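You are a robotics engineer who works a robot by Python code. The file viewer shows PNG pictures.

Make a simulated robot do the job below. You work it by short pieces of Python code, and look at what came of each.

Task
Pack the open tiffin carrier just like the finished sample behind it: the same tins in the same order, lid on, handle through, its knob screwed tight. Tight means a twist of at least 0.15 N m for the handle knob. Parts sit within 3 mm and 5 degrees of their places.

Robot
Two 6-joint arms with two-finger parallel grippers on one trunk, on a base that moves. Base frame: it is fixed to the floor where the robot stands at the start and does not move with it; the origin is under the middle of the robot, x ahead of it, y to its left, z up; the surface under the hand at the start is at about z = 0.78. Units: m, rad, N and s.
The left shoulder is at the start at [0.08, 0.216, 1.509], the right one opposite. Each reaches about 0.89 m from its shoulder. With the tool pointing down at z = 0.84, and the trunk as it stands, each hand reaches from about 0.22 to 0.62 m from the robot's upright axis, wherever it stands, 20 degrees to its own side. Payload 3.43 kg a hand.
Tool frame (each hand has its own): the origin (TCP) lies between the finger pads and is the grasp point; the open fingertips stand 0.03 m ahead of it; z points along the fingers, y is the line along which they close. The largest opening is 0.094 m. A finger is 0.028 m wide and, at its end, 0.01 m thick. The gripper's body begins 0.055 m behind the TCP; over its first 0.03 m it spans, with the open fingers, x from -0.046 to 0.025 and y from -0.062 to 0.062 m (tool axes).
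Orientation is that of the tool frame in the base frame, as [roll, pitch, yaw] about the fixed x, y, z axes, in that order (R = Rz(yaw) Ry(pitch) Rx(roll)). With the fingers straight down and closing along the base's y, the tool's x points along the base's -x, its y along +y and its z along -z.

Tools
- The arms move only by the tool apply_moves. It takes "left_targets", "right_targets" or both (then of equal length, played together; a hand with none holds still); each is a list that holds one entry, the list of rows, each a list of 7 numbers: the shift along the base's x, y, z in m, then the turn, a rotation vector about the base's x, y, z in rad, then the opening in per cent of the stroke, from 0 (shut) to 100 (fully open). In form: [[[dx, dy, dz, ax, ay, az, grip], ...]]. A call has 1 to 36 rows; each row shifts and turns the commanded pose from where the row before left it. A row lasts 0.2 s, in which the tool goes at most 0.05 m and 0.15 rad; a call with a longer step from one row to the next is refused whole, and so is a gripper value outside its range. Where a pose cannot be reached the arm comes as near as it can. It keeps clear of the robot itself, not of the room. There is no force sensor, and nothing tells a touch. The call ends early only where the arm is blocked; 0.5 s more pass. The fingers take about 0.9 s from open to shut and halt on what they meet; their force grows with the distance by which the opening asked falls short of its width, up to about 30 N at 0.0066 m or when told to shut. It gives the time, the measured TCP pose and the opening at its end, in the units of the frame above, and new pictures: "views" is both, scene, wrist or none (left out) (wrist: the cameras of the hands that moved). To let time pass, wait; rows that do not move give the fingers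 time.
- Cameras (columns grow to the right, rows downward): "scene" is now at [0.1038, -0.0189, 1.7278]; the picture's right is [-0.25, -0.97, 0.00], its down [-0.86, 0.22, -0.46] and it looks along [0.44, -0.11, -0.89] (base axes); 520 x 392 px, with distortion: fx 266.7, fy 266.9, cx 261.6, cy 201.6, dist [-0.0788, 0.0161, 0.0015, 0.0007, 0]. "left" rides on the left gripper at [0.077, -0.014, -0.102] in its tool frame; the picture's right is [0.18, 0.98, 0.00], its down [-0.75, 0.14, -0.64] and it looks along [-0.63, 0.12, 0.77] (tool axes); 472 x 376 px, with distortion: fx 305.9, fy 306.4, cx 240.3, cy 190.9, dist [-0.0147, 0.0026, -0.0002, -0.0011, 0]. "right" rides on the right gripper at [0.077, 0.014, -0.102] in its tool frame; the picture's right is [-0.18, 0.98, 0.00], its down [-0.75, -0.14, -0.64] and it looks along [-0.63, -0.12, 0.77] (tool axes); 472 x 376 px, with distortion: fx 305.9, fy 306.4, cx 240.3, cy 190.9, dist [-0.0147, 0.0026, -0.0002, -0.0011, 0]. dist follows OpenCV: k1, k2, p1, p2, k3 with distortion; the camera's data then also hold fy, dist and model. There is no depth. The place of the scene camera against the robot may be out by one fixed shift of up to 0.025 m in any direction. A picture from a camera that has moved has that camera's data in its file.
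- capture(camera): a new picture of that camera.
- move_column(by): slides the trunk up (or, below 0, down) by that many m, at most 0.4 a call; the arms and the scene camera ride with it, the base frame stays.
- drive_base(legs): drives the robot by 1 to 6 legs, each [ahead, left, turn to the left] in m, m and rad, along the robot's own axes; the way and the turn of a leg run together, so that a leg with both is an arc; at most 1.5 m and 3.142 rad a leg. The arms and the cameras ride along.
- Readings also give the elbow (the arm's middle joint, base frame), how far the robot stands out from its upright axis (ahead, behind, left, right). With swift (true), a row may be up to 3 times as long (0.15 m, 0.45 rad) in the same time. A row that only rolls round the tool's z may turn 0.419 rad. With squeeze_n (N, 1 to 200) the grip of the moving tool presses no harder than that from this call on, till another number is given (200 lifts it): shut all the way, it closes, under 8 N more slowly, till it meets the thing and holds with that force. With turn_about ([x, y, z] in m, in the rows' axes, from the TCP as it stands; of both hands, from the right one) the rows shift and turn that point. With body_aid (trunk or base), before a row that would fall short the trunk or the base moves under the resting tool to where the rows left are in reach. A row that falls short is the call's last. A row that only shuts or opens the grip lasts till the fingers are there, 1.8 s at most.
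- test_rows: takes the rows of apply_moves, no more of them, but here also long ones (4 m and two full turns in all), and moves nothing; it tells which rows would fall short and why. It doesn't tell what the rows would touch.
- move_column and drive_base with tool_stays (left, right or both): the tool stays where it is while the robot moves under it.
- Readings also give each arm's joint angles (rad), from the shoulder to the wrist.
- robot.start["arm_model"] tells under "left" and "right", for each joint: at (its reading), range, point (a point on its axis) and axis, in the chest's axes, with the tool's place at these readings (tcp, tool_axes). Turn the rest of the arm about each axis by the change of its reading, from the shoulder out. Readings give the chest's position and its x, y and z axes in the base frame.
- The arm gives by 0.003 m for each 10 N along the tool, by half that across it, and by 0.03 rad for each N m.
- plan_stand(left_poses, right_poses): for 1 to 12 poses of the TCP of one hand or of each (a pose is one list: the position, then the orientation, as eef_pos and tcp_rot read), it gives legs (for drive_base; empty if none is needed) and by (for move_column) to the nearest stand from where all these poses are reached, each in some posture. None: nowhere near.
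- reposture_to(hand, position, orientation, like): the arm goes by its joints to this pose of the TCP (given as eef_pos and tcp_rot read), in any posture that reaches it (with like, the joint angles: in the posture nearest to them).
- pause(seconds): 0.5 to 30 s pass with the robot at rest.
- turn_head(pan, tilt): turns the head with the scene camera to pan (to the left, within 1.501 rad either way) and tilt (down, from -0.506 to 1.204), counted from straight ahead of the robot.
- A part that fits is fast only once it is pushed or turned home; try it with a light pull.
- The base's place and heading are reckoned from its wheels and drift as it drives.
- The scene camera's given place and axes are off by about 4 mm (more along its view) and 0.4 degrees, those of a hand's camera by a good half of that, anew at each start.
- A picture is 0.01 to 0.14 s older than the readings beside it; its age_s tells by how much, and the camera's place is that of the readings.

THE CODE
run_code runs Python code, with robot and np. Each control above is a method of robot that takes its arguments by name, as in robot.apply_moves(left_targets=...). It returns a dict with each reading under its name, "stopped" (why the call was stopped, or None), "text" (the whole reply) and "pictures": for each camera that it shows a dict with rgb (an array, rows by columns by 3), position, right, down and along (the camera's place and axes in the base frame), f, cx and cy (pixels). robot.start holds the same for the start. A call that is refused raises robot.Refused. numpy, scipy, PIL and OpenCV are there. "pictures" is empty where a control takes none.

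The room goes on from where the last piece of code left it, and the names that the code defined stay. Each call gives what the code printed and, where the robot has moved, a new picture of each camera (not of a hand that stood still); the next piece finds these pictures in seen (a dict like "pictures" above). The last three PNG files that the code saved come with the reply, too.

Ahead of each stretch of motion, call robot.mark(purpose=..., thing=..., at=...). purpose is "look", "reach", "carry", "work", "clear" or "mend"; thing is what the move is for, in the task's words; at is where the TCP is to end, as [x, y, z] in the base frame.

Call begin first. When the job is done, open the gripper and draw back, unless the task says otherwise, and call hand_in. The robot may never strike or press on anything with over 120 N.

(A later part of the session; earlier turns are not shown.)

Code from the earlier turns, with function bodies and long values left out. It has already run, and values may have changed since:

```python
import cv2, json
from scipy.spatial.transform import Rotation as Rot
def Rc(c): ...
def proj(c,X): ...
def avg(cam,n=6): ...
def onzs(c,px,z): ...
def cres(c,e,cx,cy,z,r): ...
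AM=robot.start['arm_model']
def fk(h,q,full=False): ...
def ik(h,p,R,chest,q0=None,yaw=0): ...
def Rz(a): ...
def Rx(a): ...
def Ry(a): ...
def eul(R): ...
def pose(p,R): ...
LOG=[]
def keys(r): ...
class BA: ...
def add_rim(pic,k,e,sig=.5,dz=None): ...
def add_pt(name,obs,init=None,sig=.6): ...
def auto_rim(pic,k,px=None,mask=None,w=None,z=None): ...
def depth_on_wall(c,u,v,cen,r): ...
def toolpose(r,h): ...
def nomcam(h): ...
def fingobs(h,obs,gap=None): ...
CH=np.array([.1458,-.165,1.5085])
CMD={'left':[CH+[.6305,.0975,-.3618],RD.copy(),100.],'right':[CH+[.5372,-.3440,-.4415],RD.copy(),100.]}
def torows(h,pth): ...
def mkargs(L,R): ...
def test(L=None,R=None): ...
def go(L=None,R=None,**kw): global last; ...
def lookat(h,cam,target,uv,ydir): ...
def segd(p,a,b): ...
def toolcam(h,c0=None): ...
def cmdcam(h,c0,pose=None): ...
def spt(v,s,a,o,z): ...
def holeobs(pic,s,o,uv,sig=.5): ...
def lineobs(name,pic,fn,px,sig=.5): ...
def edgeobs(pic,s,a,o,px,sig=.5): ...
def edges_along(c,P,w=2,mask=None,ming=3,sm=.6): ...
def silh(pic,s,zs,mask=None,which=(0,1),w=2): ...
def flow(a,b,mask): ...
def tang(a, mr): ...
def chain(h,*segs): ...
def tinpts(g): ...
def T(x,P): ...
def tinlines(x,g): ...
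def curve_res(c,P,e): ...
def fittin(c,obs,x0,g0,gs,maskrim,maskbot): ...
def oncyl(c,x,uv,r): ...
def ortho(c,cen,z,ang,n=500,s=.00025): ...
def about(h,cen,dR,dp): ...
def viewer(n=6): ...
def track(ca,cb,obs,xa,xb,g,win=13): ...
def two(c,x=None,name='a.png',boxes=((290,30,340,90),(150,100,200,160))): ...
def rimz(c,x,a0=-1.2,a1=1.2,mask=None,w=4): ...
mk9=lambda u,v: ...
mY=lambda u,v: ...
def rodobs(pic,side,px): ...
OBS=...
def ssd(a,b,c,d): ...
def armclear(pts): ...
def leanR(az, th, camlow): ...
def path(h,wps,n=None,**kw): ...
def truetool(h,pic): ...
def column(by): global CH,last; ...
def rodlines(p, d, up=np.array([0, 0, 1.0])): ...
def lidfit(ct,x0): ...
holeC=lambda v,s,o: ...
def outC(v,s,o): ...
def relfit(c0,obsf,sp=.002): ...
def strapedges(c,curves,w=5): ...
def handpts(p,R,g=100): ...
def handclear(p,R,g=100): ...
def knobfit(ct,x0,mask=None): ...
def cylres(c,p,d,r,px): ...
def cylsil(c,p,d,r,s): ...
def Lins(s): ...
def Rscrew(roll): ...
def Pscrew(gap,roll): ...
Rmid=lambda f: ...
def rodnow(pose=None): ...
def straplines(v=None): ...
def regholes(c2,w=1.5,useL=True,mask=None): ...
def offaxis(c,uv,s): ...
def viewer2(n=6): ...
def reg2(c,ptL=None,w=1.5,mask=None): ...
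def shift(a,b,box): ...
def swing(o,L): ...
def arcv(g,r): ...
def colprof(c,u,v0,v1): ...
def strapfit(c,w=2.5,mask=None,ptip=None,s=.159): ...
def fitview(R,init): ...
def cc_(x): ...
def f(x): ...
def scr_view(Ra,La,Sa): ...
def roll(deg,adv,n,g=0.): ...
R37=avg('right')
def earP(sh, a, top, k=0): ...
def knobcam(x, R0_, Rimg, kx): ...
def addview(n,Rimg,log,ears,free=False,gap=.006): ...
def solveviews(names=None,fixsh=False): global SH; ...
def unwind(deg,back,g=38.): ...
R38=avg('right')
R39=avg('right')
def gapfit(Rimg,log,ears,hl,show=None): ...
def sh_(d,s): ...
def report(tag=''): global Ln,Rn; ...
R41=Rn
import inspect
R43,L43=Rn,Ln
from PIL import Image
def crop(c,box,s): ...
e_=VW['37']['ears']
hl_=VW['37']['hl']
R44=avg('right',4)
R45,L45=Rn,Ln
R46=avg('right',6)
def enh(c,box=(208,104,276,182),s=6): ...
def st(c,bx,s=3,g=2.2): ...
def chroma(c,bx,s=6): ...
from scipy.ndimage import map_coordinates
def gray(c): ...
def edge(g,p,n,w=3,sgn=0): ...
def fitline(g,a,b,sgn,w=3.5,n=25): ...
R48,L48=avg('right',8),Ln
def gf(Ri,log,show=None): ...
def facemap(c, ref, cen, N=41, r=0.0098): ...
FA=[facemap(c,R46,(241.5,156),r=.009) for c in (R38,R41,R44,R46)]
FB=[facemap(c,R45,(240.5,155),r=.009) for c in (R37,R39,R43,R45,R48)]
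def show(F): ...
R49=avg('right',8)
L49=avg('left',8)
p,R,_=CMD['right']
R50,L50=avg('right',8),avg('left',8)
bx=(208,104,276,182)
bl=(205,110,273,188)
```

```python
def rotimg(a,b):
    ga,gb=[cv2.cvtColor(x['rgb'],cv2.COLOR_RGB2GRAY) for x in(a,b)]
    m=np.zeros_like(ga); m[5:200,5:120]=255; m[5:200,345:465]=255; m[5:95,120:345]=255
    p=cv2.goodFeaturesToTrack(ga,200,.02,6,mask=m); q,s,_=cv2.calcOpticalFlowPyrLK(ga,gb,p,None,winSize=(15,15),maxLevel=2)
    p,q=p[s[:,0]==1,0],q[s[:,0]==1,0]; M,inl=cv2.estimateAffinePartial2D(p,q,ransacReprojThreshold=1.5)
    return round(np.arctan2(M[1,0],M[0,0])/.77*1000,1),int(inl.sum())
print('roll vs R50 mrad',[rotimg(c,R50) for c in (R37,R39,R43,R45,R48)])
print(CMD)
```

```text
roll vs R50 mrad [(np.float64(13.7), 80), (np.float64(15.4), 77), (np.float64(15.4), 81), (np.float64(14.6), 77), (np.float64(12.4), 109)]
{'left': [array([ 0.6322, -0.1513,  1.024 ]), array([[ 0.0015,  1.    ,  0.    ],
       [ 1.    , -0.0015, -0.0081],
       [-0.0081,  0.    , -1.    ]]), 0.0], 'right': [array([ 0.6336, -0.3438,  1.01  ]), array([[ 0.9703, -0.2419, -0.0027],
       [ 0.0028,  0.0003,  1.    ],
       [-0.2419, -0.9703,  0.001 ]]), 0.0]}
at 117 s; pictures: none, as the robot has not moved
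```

```python
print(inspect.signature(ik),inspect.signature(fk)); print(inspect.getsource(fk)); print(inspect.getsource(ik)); print({k:(np.round(v[0],3),np.round(v[1],3),v[2]) for k,v in OBS.items()})
pR,RR,_=CMD['right']; pL,RL,_=CMD['left']
z1=np.array([.3,.85,-.43]); z1/=np.linalg.norm(z1); ax=np.cross(RR[:,2],z1); Rend=Rot.from_rotvec(ax/np.linalg.norm(ax)*np.arccos(RR[:,2]@z1)).as_matrix()@RR
Rend=Rend@Rz(-20)
wR=[(pR+[-.003,-.021,.001],RR,45.),(pR+[-.035,-.03,.03],None,45.),(np.array([.57,-.395,1.09]),Rend,45.)]
PR=path('right',wR,n=8); PL=path('left',[(pL+[0,.03,.012],RL,55.),(np.array([.62,-.02,1.06]),RL,55.)],n=7)
PR=[(pR,RR,45.)]+PR; PL=[(pL,RL,0.),(pL,RL,55.)]+PL
print(len(PR),len(PL))
for p,R,g in PR: print(np.round(p,3),np.round(R[:,2],2),'wrist',np.round(p-.205*R[:,2],3),g)
for p,R,g in PL: print(np.round(p,3),g)
test(PL,PR)
```

```text
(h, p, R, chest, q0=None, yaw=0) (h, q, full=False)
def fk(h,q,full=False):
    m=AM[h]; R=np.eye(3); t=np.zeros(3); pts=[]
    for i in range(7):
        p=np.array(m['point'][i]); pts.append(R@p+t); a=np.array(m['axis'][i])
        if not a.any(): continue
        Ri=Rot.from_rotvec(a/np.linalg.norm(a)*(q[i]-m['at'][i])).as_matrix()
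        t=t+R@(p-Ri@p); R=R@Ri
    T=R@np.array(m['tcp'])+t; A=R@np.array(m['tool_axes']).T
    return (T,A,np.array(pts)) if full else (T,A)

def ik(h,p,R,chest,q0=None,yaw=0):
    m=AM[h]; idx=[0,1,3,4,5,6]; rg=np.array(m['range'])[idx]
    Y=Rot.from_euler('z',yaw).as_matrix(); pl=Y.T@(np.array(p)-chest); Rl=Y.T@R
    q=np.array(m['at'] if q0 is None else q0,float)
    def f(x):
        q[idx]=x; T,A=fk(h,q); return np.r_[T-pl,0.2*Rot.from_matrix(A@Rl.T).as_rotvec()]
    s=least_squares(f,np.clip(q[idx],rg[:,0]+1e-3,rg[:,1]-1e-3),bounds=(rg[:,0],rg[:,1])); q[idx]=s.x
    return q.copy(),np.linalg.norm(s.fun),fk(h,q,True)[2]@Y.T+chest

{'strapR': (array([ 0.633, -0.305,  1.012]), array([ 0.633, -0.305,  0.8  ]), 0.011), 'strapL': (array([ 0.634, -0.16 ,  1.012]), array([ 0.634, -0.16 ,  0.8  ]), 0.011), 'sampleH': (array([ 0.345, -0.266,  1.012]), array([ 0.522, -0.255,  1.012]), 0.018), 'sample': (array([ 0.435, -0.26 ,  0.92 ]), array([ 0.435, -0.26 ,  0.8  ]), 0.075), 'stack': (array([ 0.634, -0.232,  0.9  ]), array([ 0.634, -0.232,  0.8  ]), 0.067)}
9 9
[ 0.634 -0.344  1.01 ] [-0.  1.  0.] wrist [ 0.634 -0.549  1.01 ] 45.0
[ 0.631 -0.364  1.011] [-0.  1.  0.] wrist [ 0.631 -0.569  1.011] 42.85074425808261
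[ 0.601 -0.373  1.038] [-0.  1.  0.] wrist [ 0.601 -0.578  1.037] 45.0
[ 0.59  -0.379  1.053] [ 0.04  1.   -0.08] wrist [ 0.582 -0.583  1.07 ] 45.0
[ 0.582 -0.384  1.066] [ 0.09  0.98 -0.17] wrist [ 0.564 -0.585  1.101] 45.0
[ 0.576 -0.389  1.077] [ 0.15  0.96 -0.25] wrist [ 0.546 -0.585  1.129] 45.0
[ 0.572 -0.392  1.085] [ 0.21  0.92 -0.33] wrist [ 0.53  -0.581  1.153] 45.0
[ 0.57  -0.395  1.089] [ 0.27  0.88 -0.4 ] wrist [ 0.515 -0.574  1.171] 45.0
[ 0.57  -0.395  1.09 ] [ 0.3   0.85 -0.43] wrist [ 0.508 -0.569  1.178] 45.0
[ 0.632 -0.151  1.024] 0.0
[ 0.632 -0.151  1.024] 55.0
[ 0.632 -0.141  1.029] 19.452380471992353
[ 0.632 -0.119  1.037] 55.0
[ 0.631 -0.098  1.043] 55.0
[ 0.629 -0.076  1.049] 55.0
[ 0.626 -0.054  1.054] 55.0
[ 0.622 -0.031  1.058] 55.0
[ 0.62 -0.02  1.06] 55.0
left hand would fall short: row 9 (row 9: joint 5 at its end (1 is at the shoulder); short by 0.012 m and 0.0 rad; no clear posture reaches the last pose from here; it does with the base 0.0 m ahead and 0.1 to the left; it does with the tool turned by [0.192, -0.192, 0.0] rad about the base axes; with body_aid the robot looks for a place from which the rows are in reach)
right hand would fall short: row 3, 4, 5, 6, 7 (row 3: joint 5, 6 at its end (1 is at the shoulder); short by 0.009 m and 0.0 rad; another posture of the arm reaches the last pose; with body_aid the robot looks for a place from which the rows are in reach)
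at 117 s; pictures: scene
```

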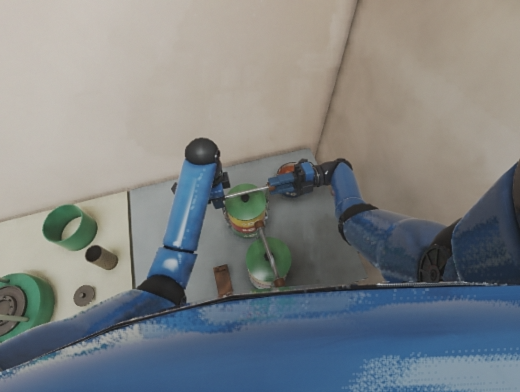

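```python
print(np.round(AM['right']['range'],2).tolist())
def tilt(R,z):
    z=np.array(z,float); z/=np.linalg.norm(z); ax=np.cross(R[:,2],z); n=np.linalg.norm(ax)
    return Rot.from_rotvec(ax/n*np.arctan2(n,R[:,2]@z)).as_matrix()@R
PR=[(pR,RR,45.)]
for d,z,rl in [([-.002,-.017,.001],[.02,1,-.005],1),([-.015,-.028,.008],[.11,1,-.05],4),([-.03,-.036,.025],[.22,1,-.13],7),([-.043,-.044,.048],[.32,1,-.22],10),([-.053,-.05,.07],[.42,1,-.33],13),([-.06,-.055,.088],[.5,1,-.44],15),([-.064,-.058,.098],[.55,1,-.52],16),([-.065,-.059,.10],[.56,1,-.54],16)]:
    PR.append((pR+d,tilt(RR,z)@Rz(-rl),45.))
PL=[(pL,RL,0.),(pL,RL,55.)]
for d,a in [([0,.012,.006],0),([0,.035,.016],1),([0,.065,.027],3),([0,.095,.036],6),([0,.12,.042],8),([0,.135,.045],9.5),([0,.14,.046],10)]:
    PL.append((pL+d,Ry(-a)@RL,55.))
for h,P in(('right',PR),('left',PL)):
    q=last[h+'_joint angles']
    for p,R,g in P:
        q,e,pts=ik(h,p,R,CH,q); print(h,np.round(p,3),np.round(q,2),round(e,4),'wrist',np.round(pts[5],3),'elb',np.round(pts[3],3),min(handclear(p,R,g).values()),min(armclear(pts).values()))
test(PL,PR)
```

```text
[[-1.87, 1.87], [-1.15, 2.16], [0.0, 0.0], [0.03, 2.57], [-2.86, 2.86], [-2.01, 2.01], [-3.0, 3.0]]
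right [ 0.634 -0.344  1.01 ] [ 0.39  0.41  0.    0.67  1.38 -1.92  2.87] 0.0 wrist [ 0.634 -0.549  1.01 ] elb [ 0.391 -0.449  1.191] -0.001 0.117
right [ 0.632 -0.361  1.011] [ 0.43  0.41  0.    0.69  1.37 -1.93  2.85] 0.0 wrist [ 0.627 -0.566  1.012] elb [ 0.386 -0.455  1.19 ] 0.015 0.134
right [ 0.619 -0.372  1.018] [ 0.48  0.27  0.    0.96  1.39 -1.9   2.93] 0.0 wrist [ 0.596 -0.575  1.028] elb [ 0.342 -0.442  1.169] 0.028 0.147
right [ 0.604 -0.38   1.035] [ 0.53  0.13  0.    1.25  1.38 -1.86  3.  ] 0.0031 wrist [ 0.561 -0.579  1.058] elb [ 0.298 -0.424  1.154] 0.041 0.14
right [ 0.591 -0.388  1.058] [ 0.58  0.04  0.    1.46  1.36 -1.83  3.  ] 0.0137 wrist [ 0.53  -0.582  1.088] elb [ 0.268 -0.409  1.148] 0.058 0.134
right [ 0.581 -0.394  1.08 ] [ 0.62 -0.04  0.    1.66  1.31 -1.8   3.  ] 0.021 wrist [ 0.503 -0.579  1.122] elb [ 0.243 -0.393  1.145] 0.076 0.132
right [ 0.574 -0.399  1.098] [ 0.65 -0.09  0.    1.8   1.26 -1.78  3.  ] 0.0267 wrist [ 0.483 -0.575  1.151] elb [ 0.228 -0.382  1.144] 0.093 0.134
right [ 0.57  -0.402  1.108] [ 0.66 -0.12  0.    1.88  1.22 -1.77  3.  ] 0.0299 wrist [ 0.472 -0.572  1.169] elb [ 0.22  -0.376  1.144] 0.104 0.135
right [ 0.569 -0.403  1.11 ] [ 0.66 -0.13  0.    1.9   1.21 -1.77  3.  ] 0.0311 wrist [ 0.47  -0.571  1.172] elb [ 0.219 -0.375  1.145] 0.106 0.135
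left [ 0.632 -0.151  1.024] [-0.46  0.29  0.    1.58  0.01 -1.86 -1.11] 0.0 wrist [ 0.632 -0.15   1.229] elb [ 0.35  -0.011  1.172] -0.005 0.091
left [ 0.632 -0.151  1.024] [-0.46  0.29  0.    1.58  0.01 -1.86 -1.11] 0.0 wrist [ 0.632 -0.15   1.229] elb [ 0.35  -0.011  1.172] 0.013 0.091
left [ 0.632 -0.139  1.03 ] [-0.43  0.28  0.    1.61  0.01 -1.89 -1.14] 0.0 wrist [ 0.632 -0.138  1.235] elb [ 0.348 -0.006  1.17 ] 0.013 0.099
left [ 0.632 -0.116  1.04 ] [-0.39  0.25  0.    1.68  0.   -1.91 -1.18] 0.0 wrist [ 0.629 -0.115  1.245] elb [0.342 0.003 1.167] 0.027 0.113
left [ 0.632 -0.086  1.051] [-0.33  0.21  0.    1.77 -0.01 -1.93 -1.25] 0.0 wrist [ 0.622 -0.085  1.256] elb [0.332 0.014 1.162] 0.054 0.133
left [ 0.632 -0.056  1.06 ] [-0.27  0.17  0.    1.85 -0.02 -1.92 -1.31] 0.0 wrist [ 0.611 -0.055  1.264] elb [0.32  0.025 1.158] 0.083 0.155
left [ 0.632 -0.031  1.066] [-0.21  0.14  0.    1.91 -0.02 -1.91 -1.37] 0.0 wrist [ 0.604 -0.03   1.269] elb [0.311 0.032 1.155] 0.107 0.173
left [ 0.632 -0.016  1.069] [-0.17  0.12  0.    1.94 -0.02 -1.9  -1.41] 0.0 wrist [ 0.598 -0.015  1.271] elb [0.306 0.037 1.154] 0.122 0.184
left [ 0.632 -0.011  1.07 ] [-0.16  0.12  0.    1.95 -0.02 -1.89 -1.42] 0.0 wrist [ 0.597 -0.01   1.272] elb [0.304 0.038 1.153] 0.127 0.188
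right hand would fall short: row 5, 6, 7, 8 (row 5: joint 6 at its end (1 is at the shoulder); short by 0.029 m and 0.14 rad; another posture of the arm reaches the last pose; with body_aid the robot looks for a place from which the rows are in reach)
at 117 s; pictures: scene
```

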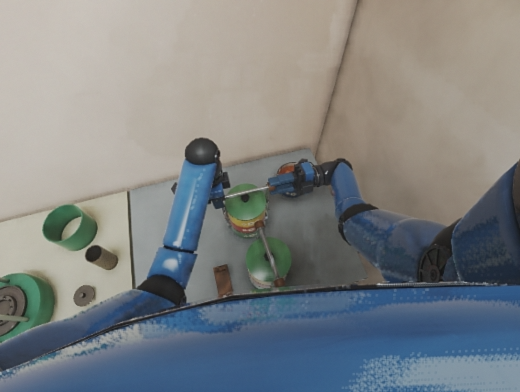

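```python
PR=[(pR,RR,45.)]
for d,z,rl in [([-.002,-.017,.001],[.02,1,-.005],3),([-.012,-.026,.006],[.09,1,-.04],9),([-.024,-.032,.019],[.17,1,-.10],15),([-.035,-.038,.037],[.25,1,-.17],21),([-.044,-.043,.056],[.33,1,-.26],26.5),([-.052,-.049,.074],[.42,1,-.35],31.5),([-.058,-.055,.089],[.5,1,-.45],35),([-.062,-.059,.099],[.56,1,-.52],37),([-.063,-.06,.101],[.57,1,-.54],37.5)]:
    PR.append((pR+d,tilt(RR,z)@Rz(-rl),45.))
PL=PL[:9]+[PL[8]]
q=last['right_joint angles']
for p,R,g in PR:
    q,e,pts=ik('right',p,R,CH,q); print(np.round(q[5:],2),round(e,4),'wrist y',round(pts[5][1],3),min(handclear(p,R,g).values()))
r=np.array(torows('right',PR)); print(np.round(np.linalg.norm(r[:,3:6],axis=1),3))
tx=robot.test_rows(**mkargs(PL,PR))['text']; print(tx)
if 'short' not in tx and np.linalg.norm(r[:,3:6],axis=1).max()<.15:
    robot.mark(purpose='clear',thing='handle knob and handle',at=[float(v) for v in PR[-1][0]])
    go(PL,PR)
```

```text
[-1.92  2.87] 0.0 wrist y -0.549 -0.001
[-1.93  2.82] 0.0 wrist y -0.566 0.015
[-1.91  2.82] 0.0 wrist y -0.574 0.026
[-1.88  2.84] 0.0 wrist y -0.577 0.034
[-1.85  2.84] 0.0 wrist y -0.578 0.046
[-1.82  2.84] 0.0 wrist y -0.576 0.06
[-1.8   2.83] 0.0 wrist y -0.573 0.077
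[-1.79  2.83] 0.0 wrist y -0.569 0.093
[-1.79  2.83] 0.0 wrist y -0.566 0.104
[-1.79  2.83] 0.0 wrist y -0.565 0.106
[0.    0.057 0.131 0.144 0.146 0.146 0.137 0.115 0.072 0.018]
every row is in reach
left at [ 0.6332 -0.0126  1.0715] err mm [ 1.  -1.3  1.5] mrad [-0.3  3.   1. ] w 0.0516 q [-0.164, 0.12, 0.0, 1.951, -0.021, -1.902, -1.415]
right at [ 0.5724 -0.4025  1.1114] err mm [1.8 1.3 0.4] mrad [-6.  -6.5  0.9] w 0.0427 q [0.625, -0.11, 0.0, 1.97, 1.169, -1.784, 2.827]
t 119.6 trunk [-0.84, 0.0]
at 120 s; pictures: scene, right, left
```

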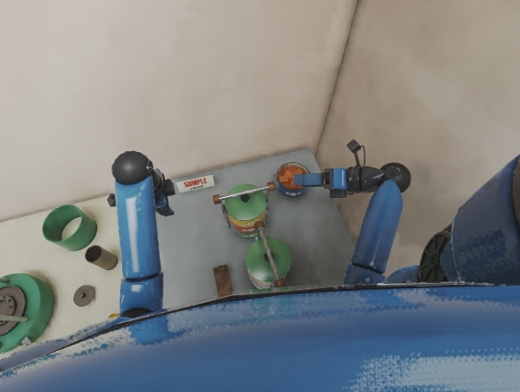

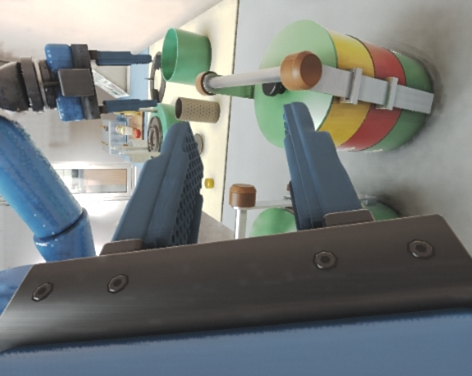

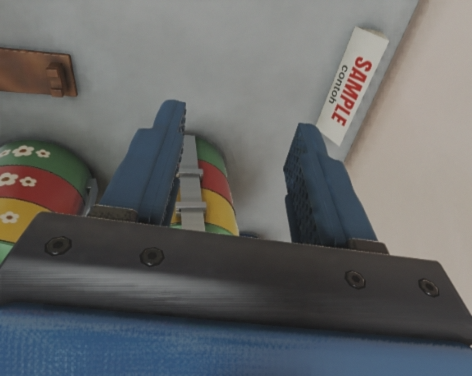

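```python
Rf=avg('right',8); Sf=avg('scene',8); Lf=avg('left',6)
Image.fromarray(np.rot90(crop(Rf,(180,5,460,245),4),-1).copy()).save('fr.png')
Image.fromarray(crop(Sf,(195,150,325,300),7)).save('fs.png')
Image.fromarray(np.rot90(crop(Lf,(0,110,260,250),5),2).copy()).save('fl.png')
```

```text
at 120 s; pictures: fr.png, fs.png, fl.png
```

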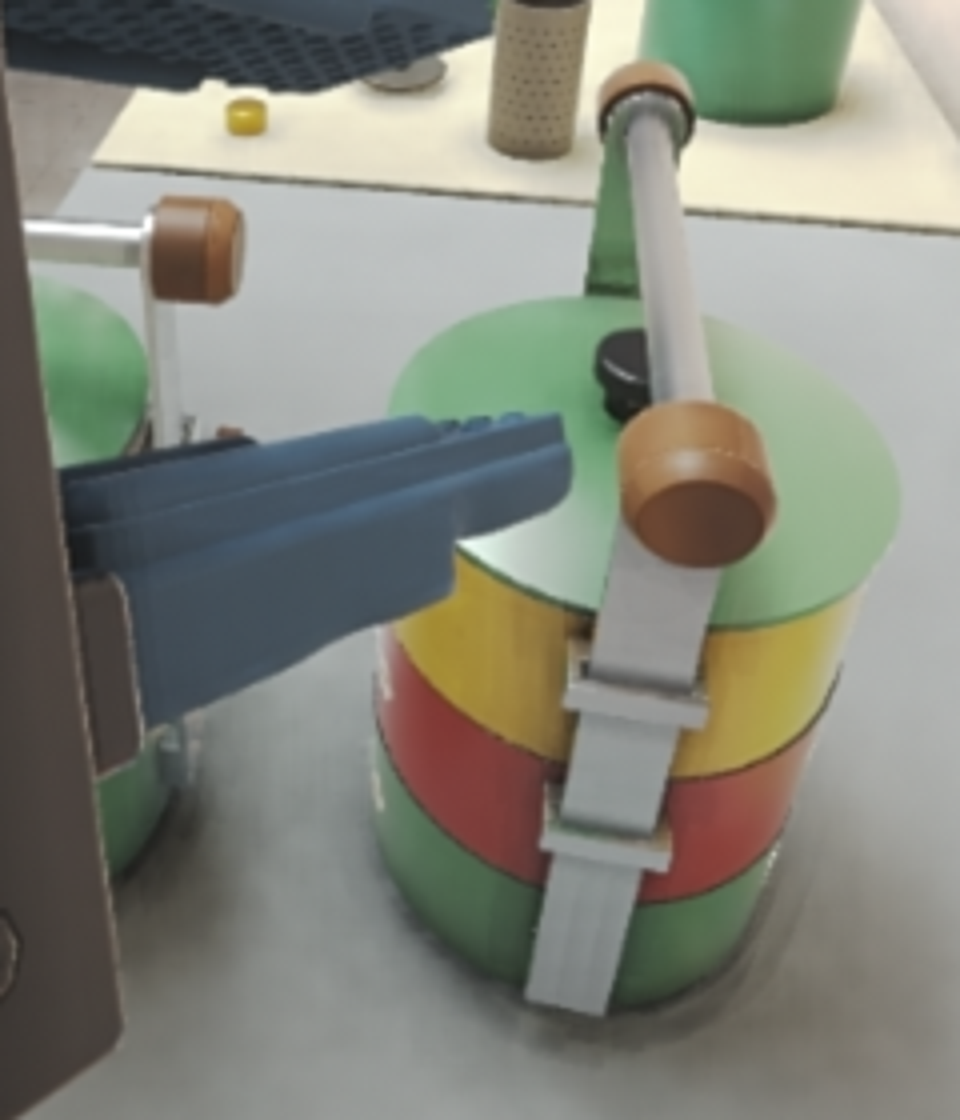

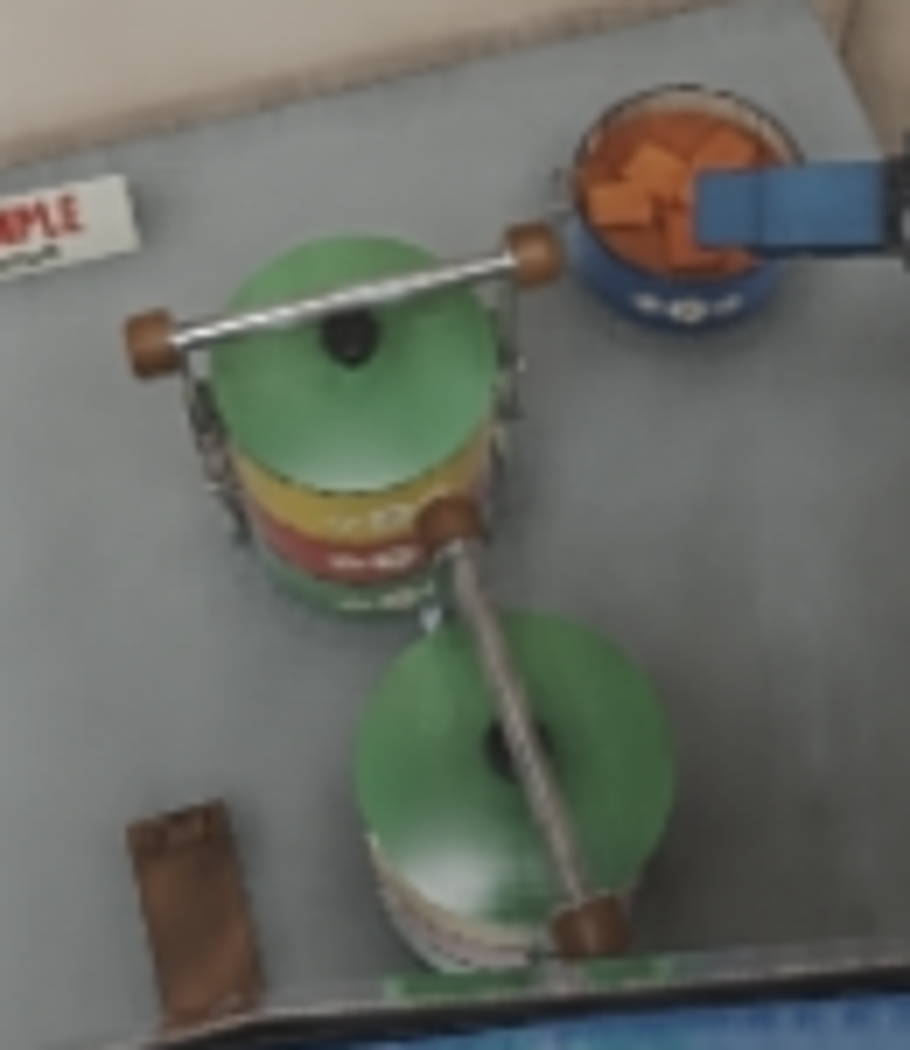

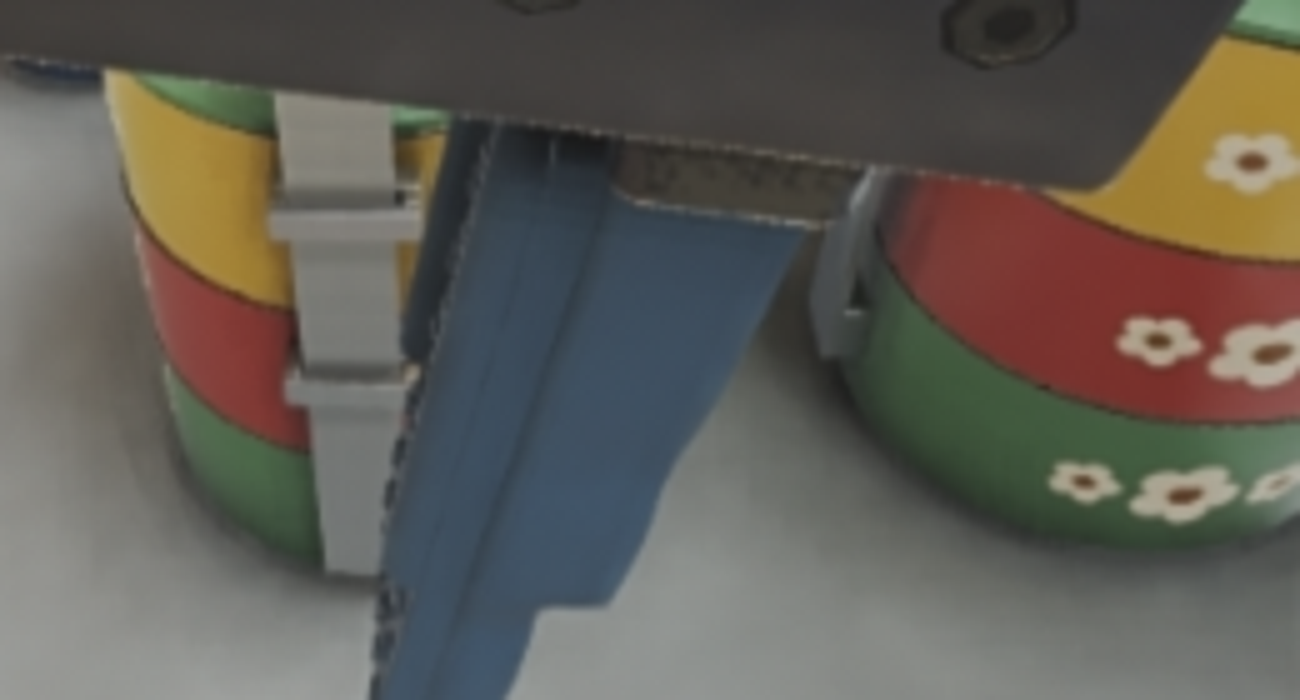

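Request:
hand_in()

```text
Handed in.
```

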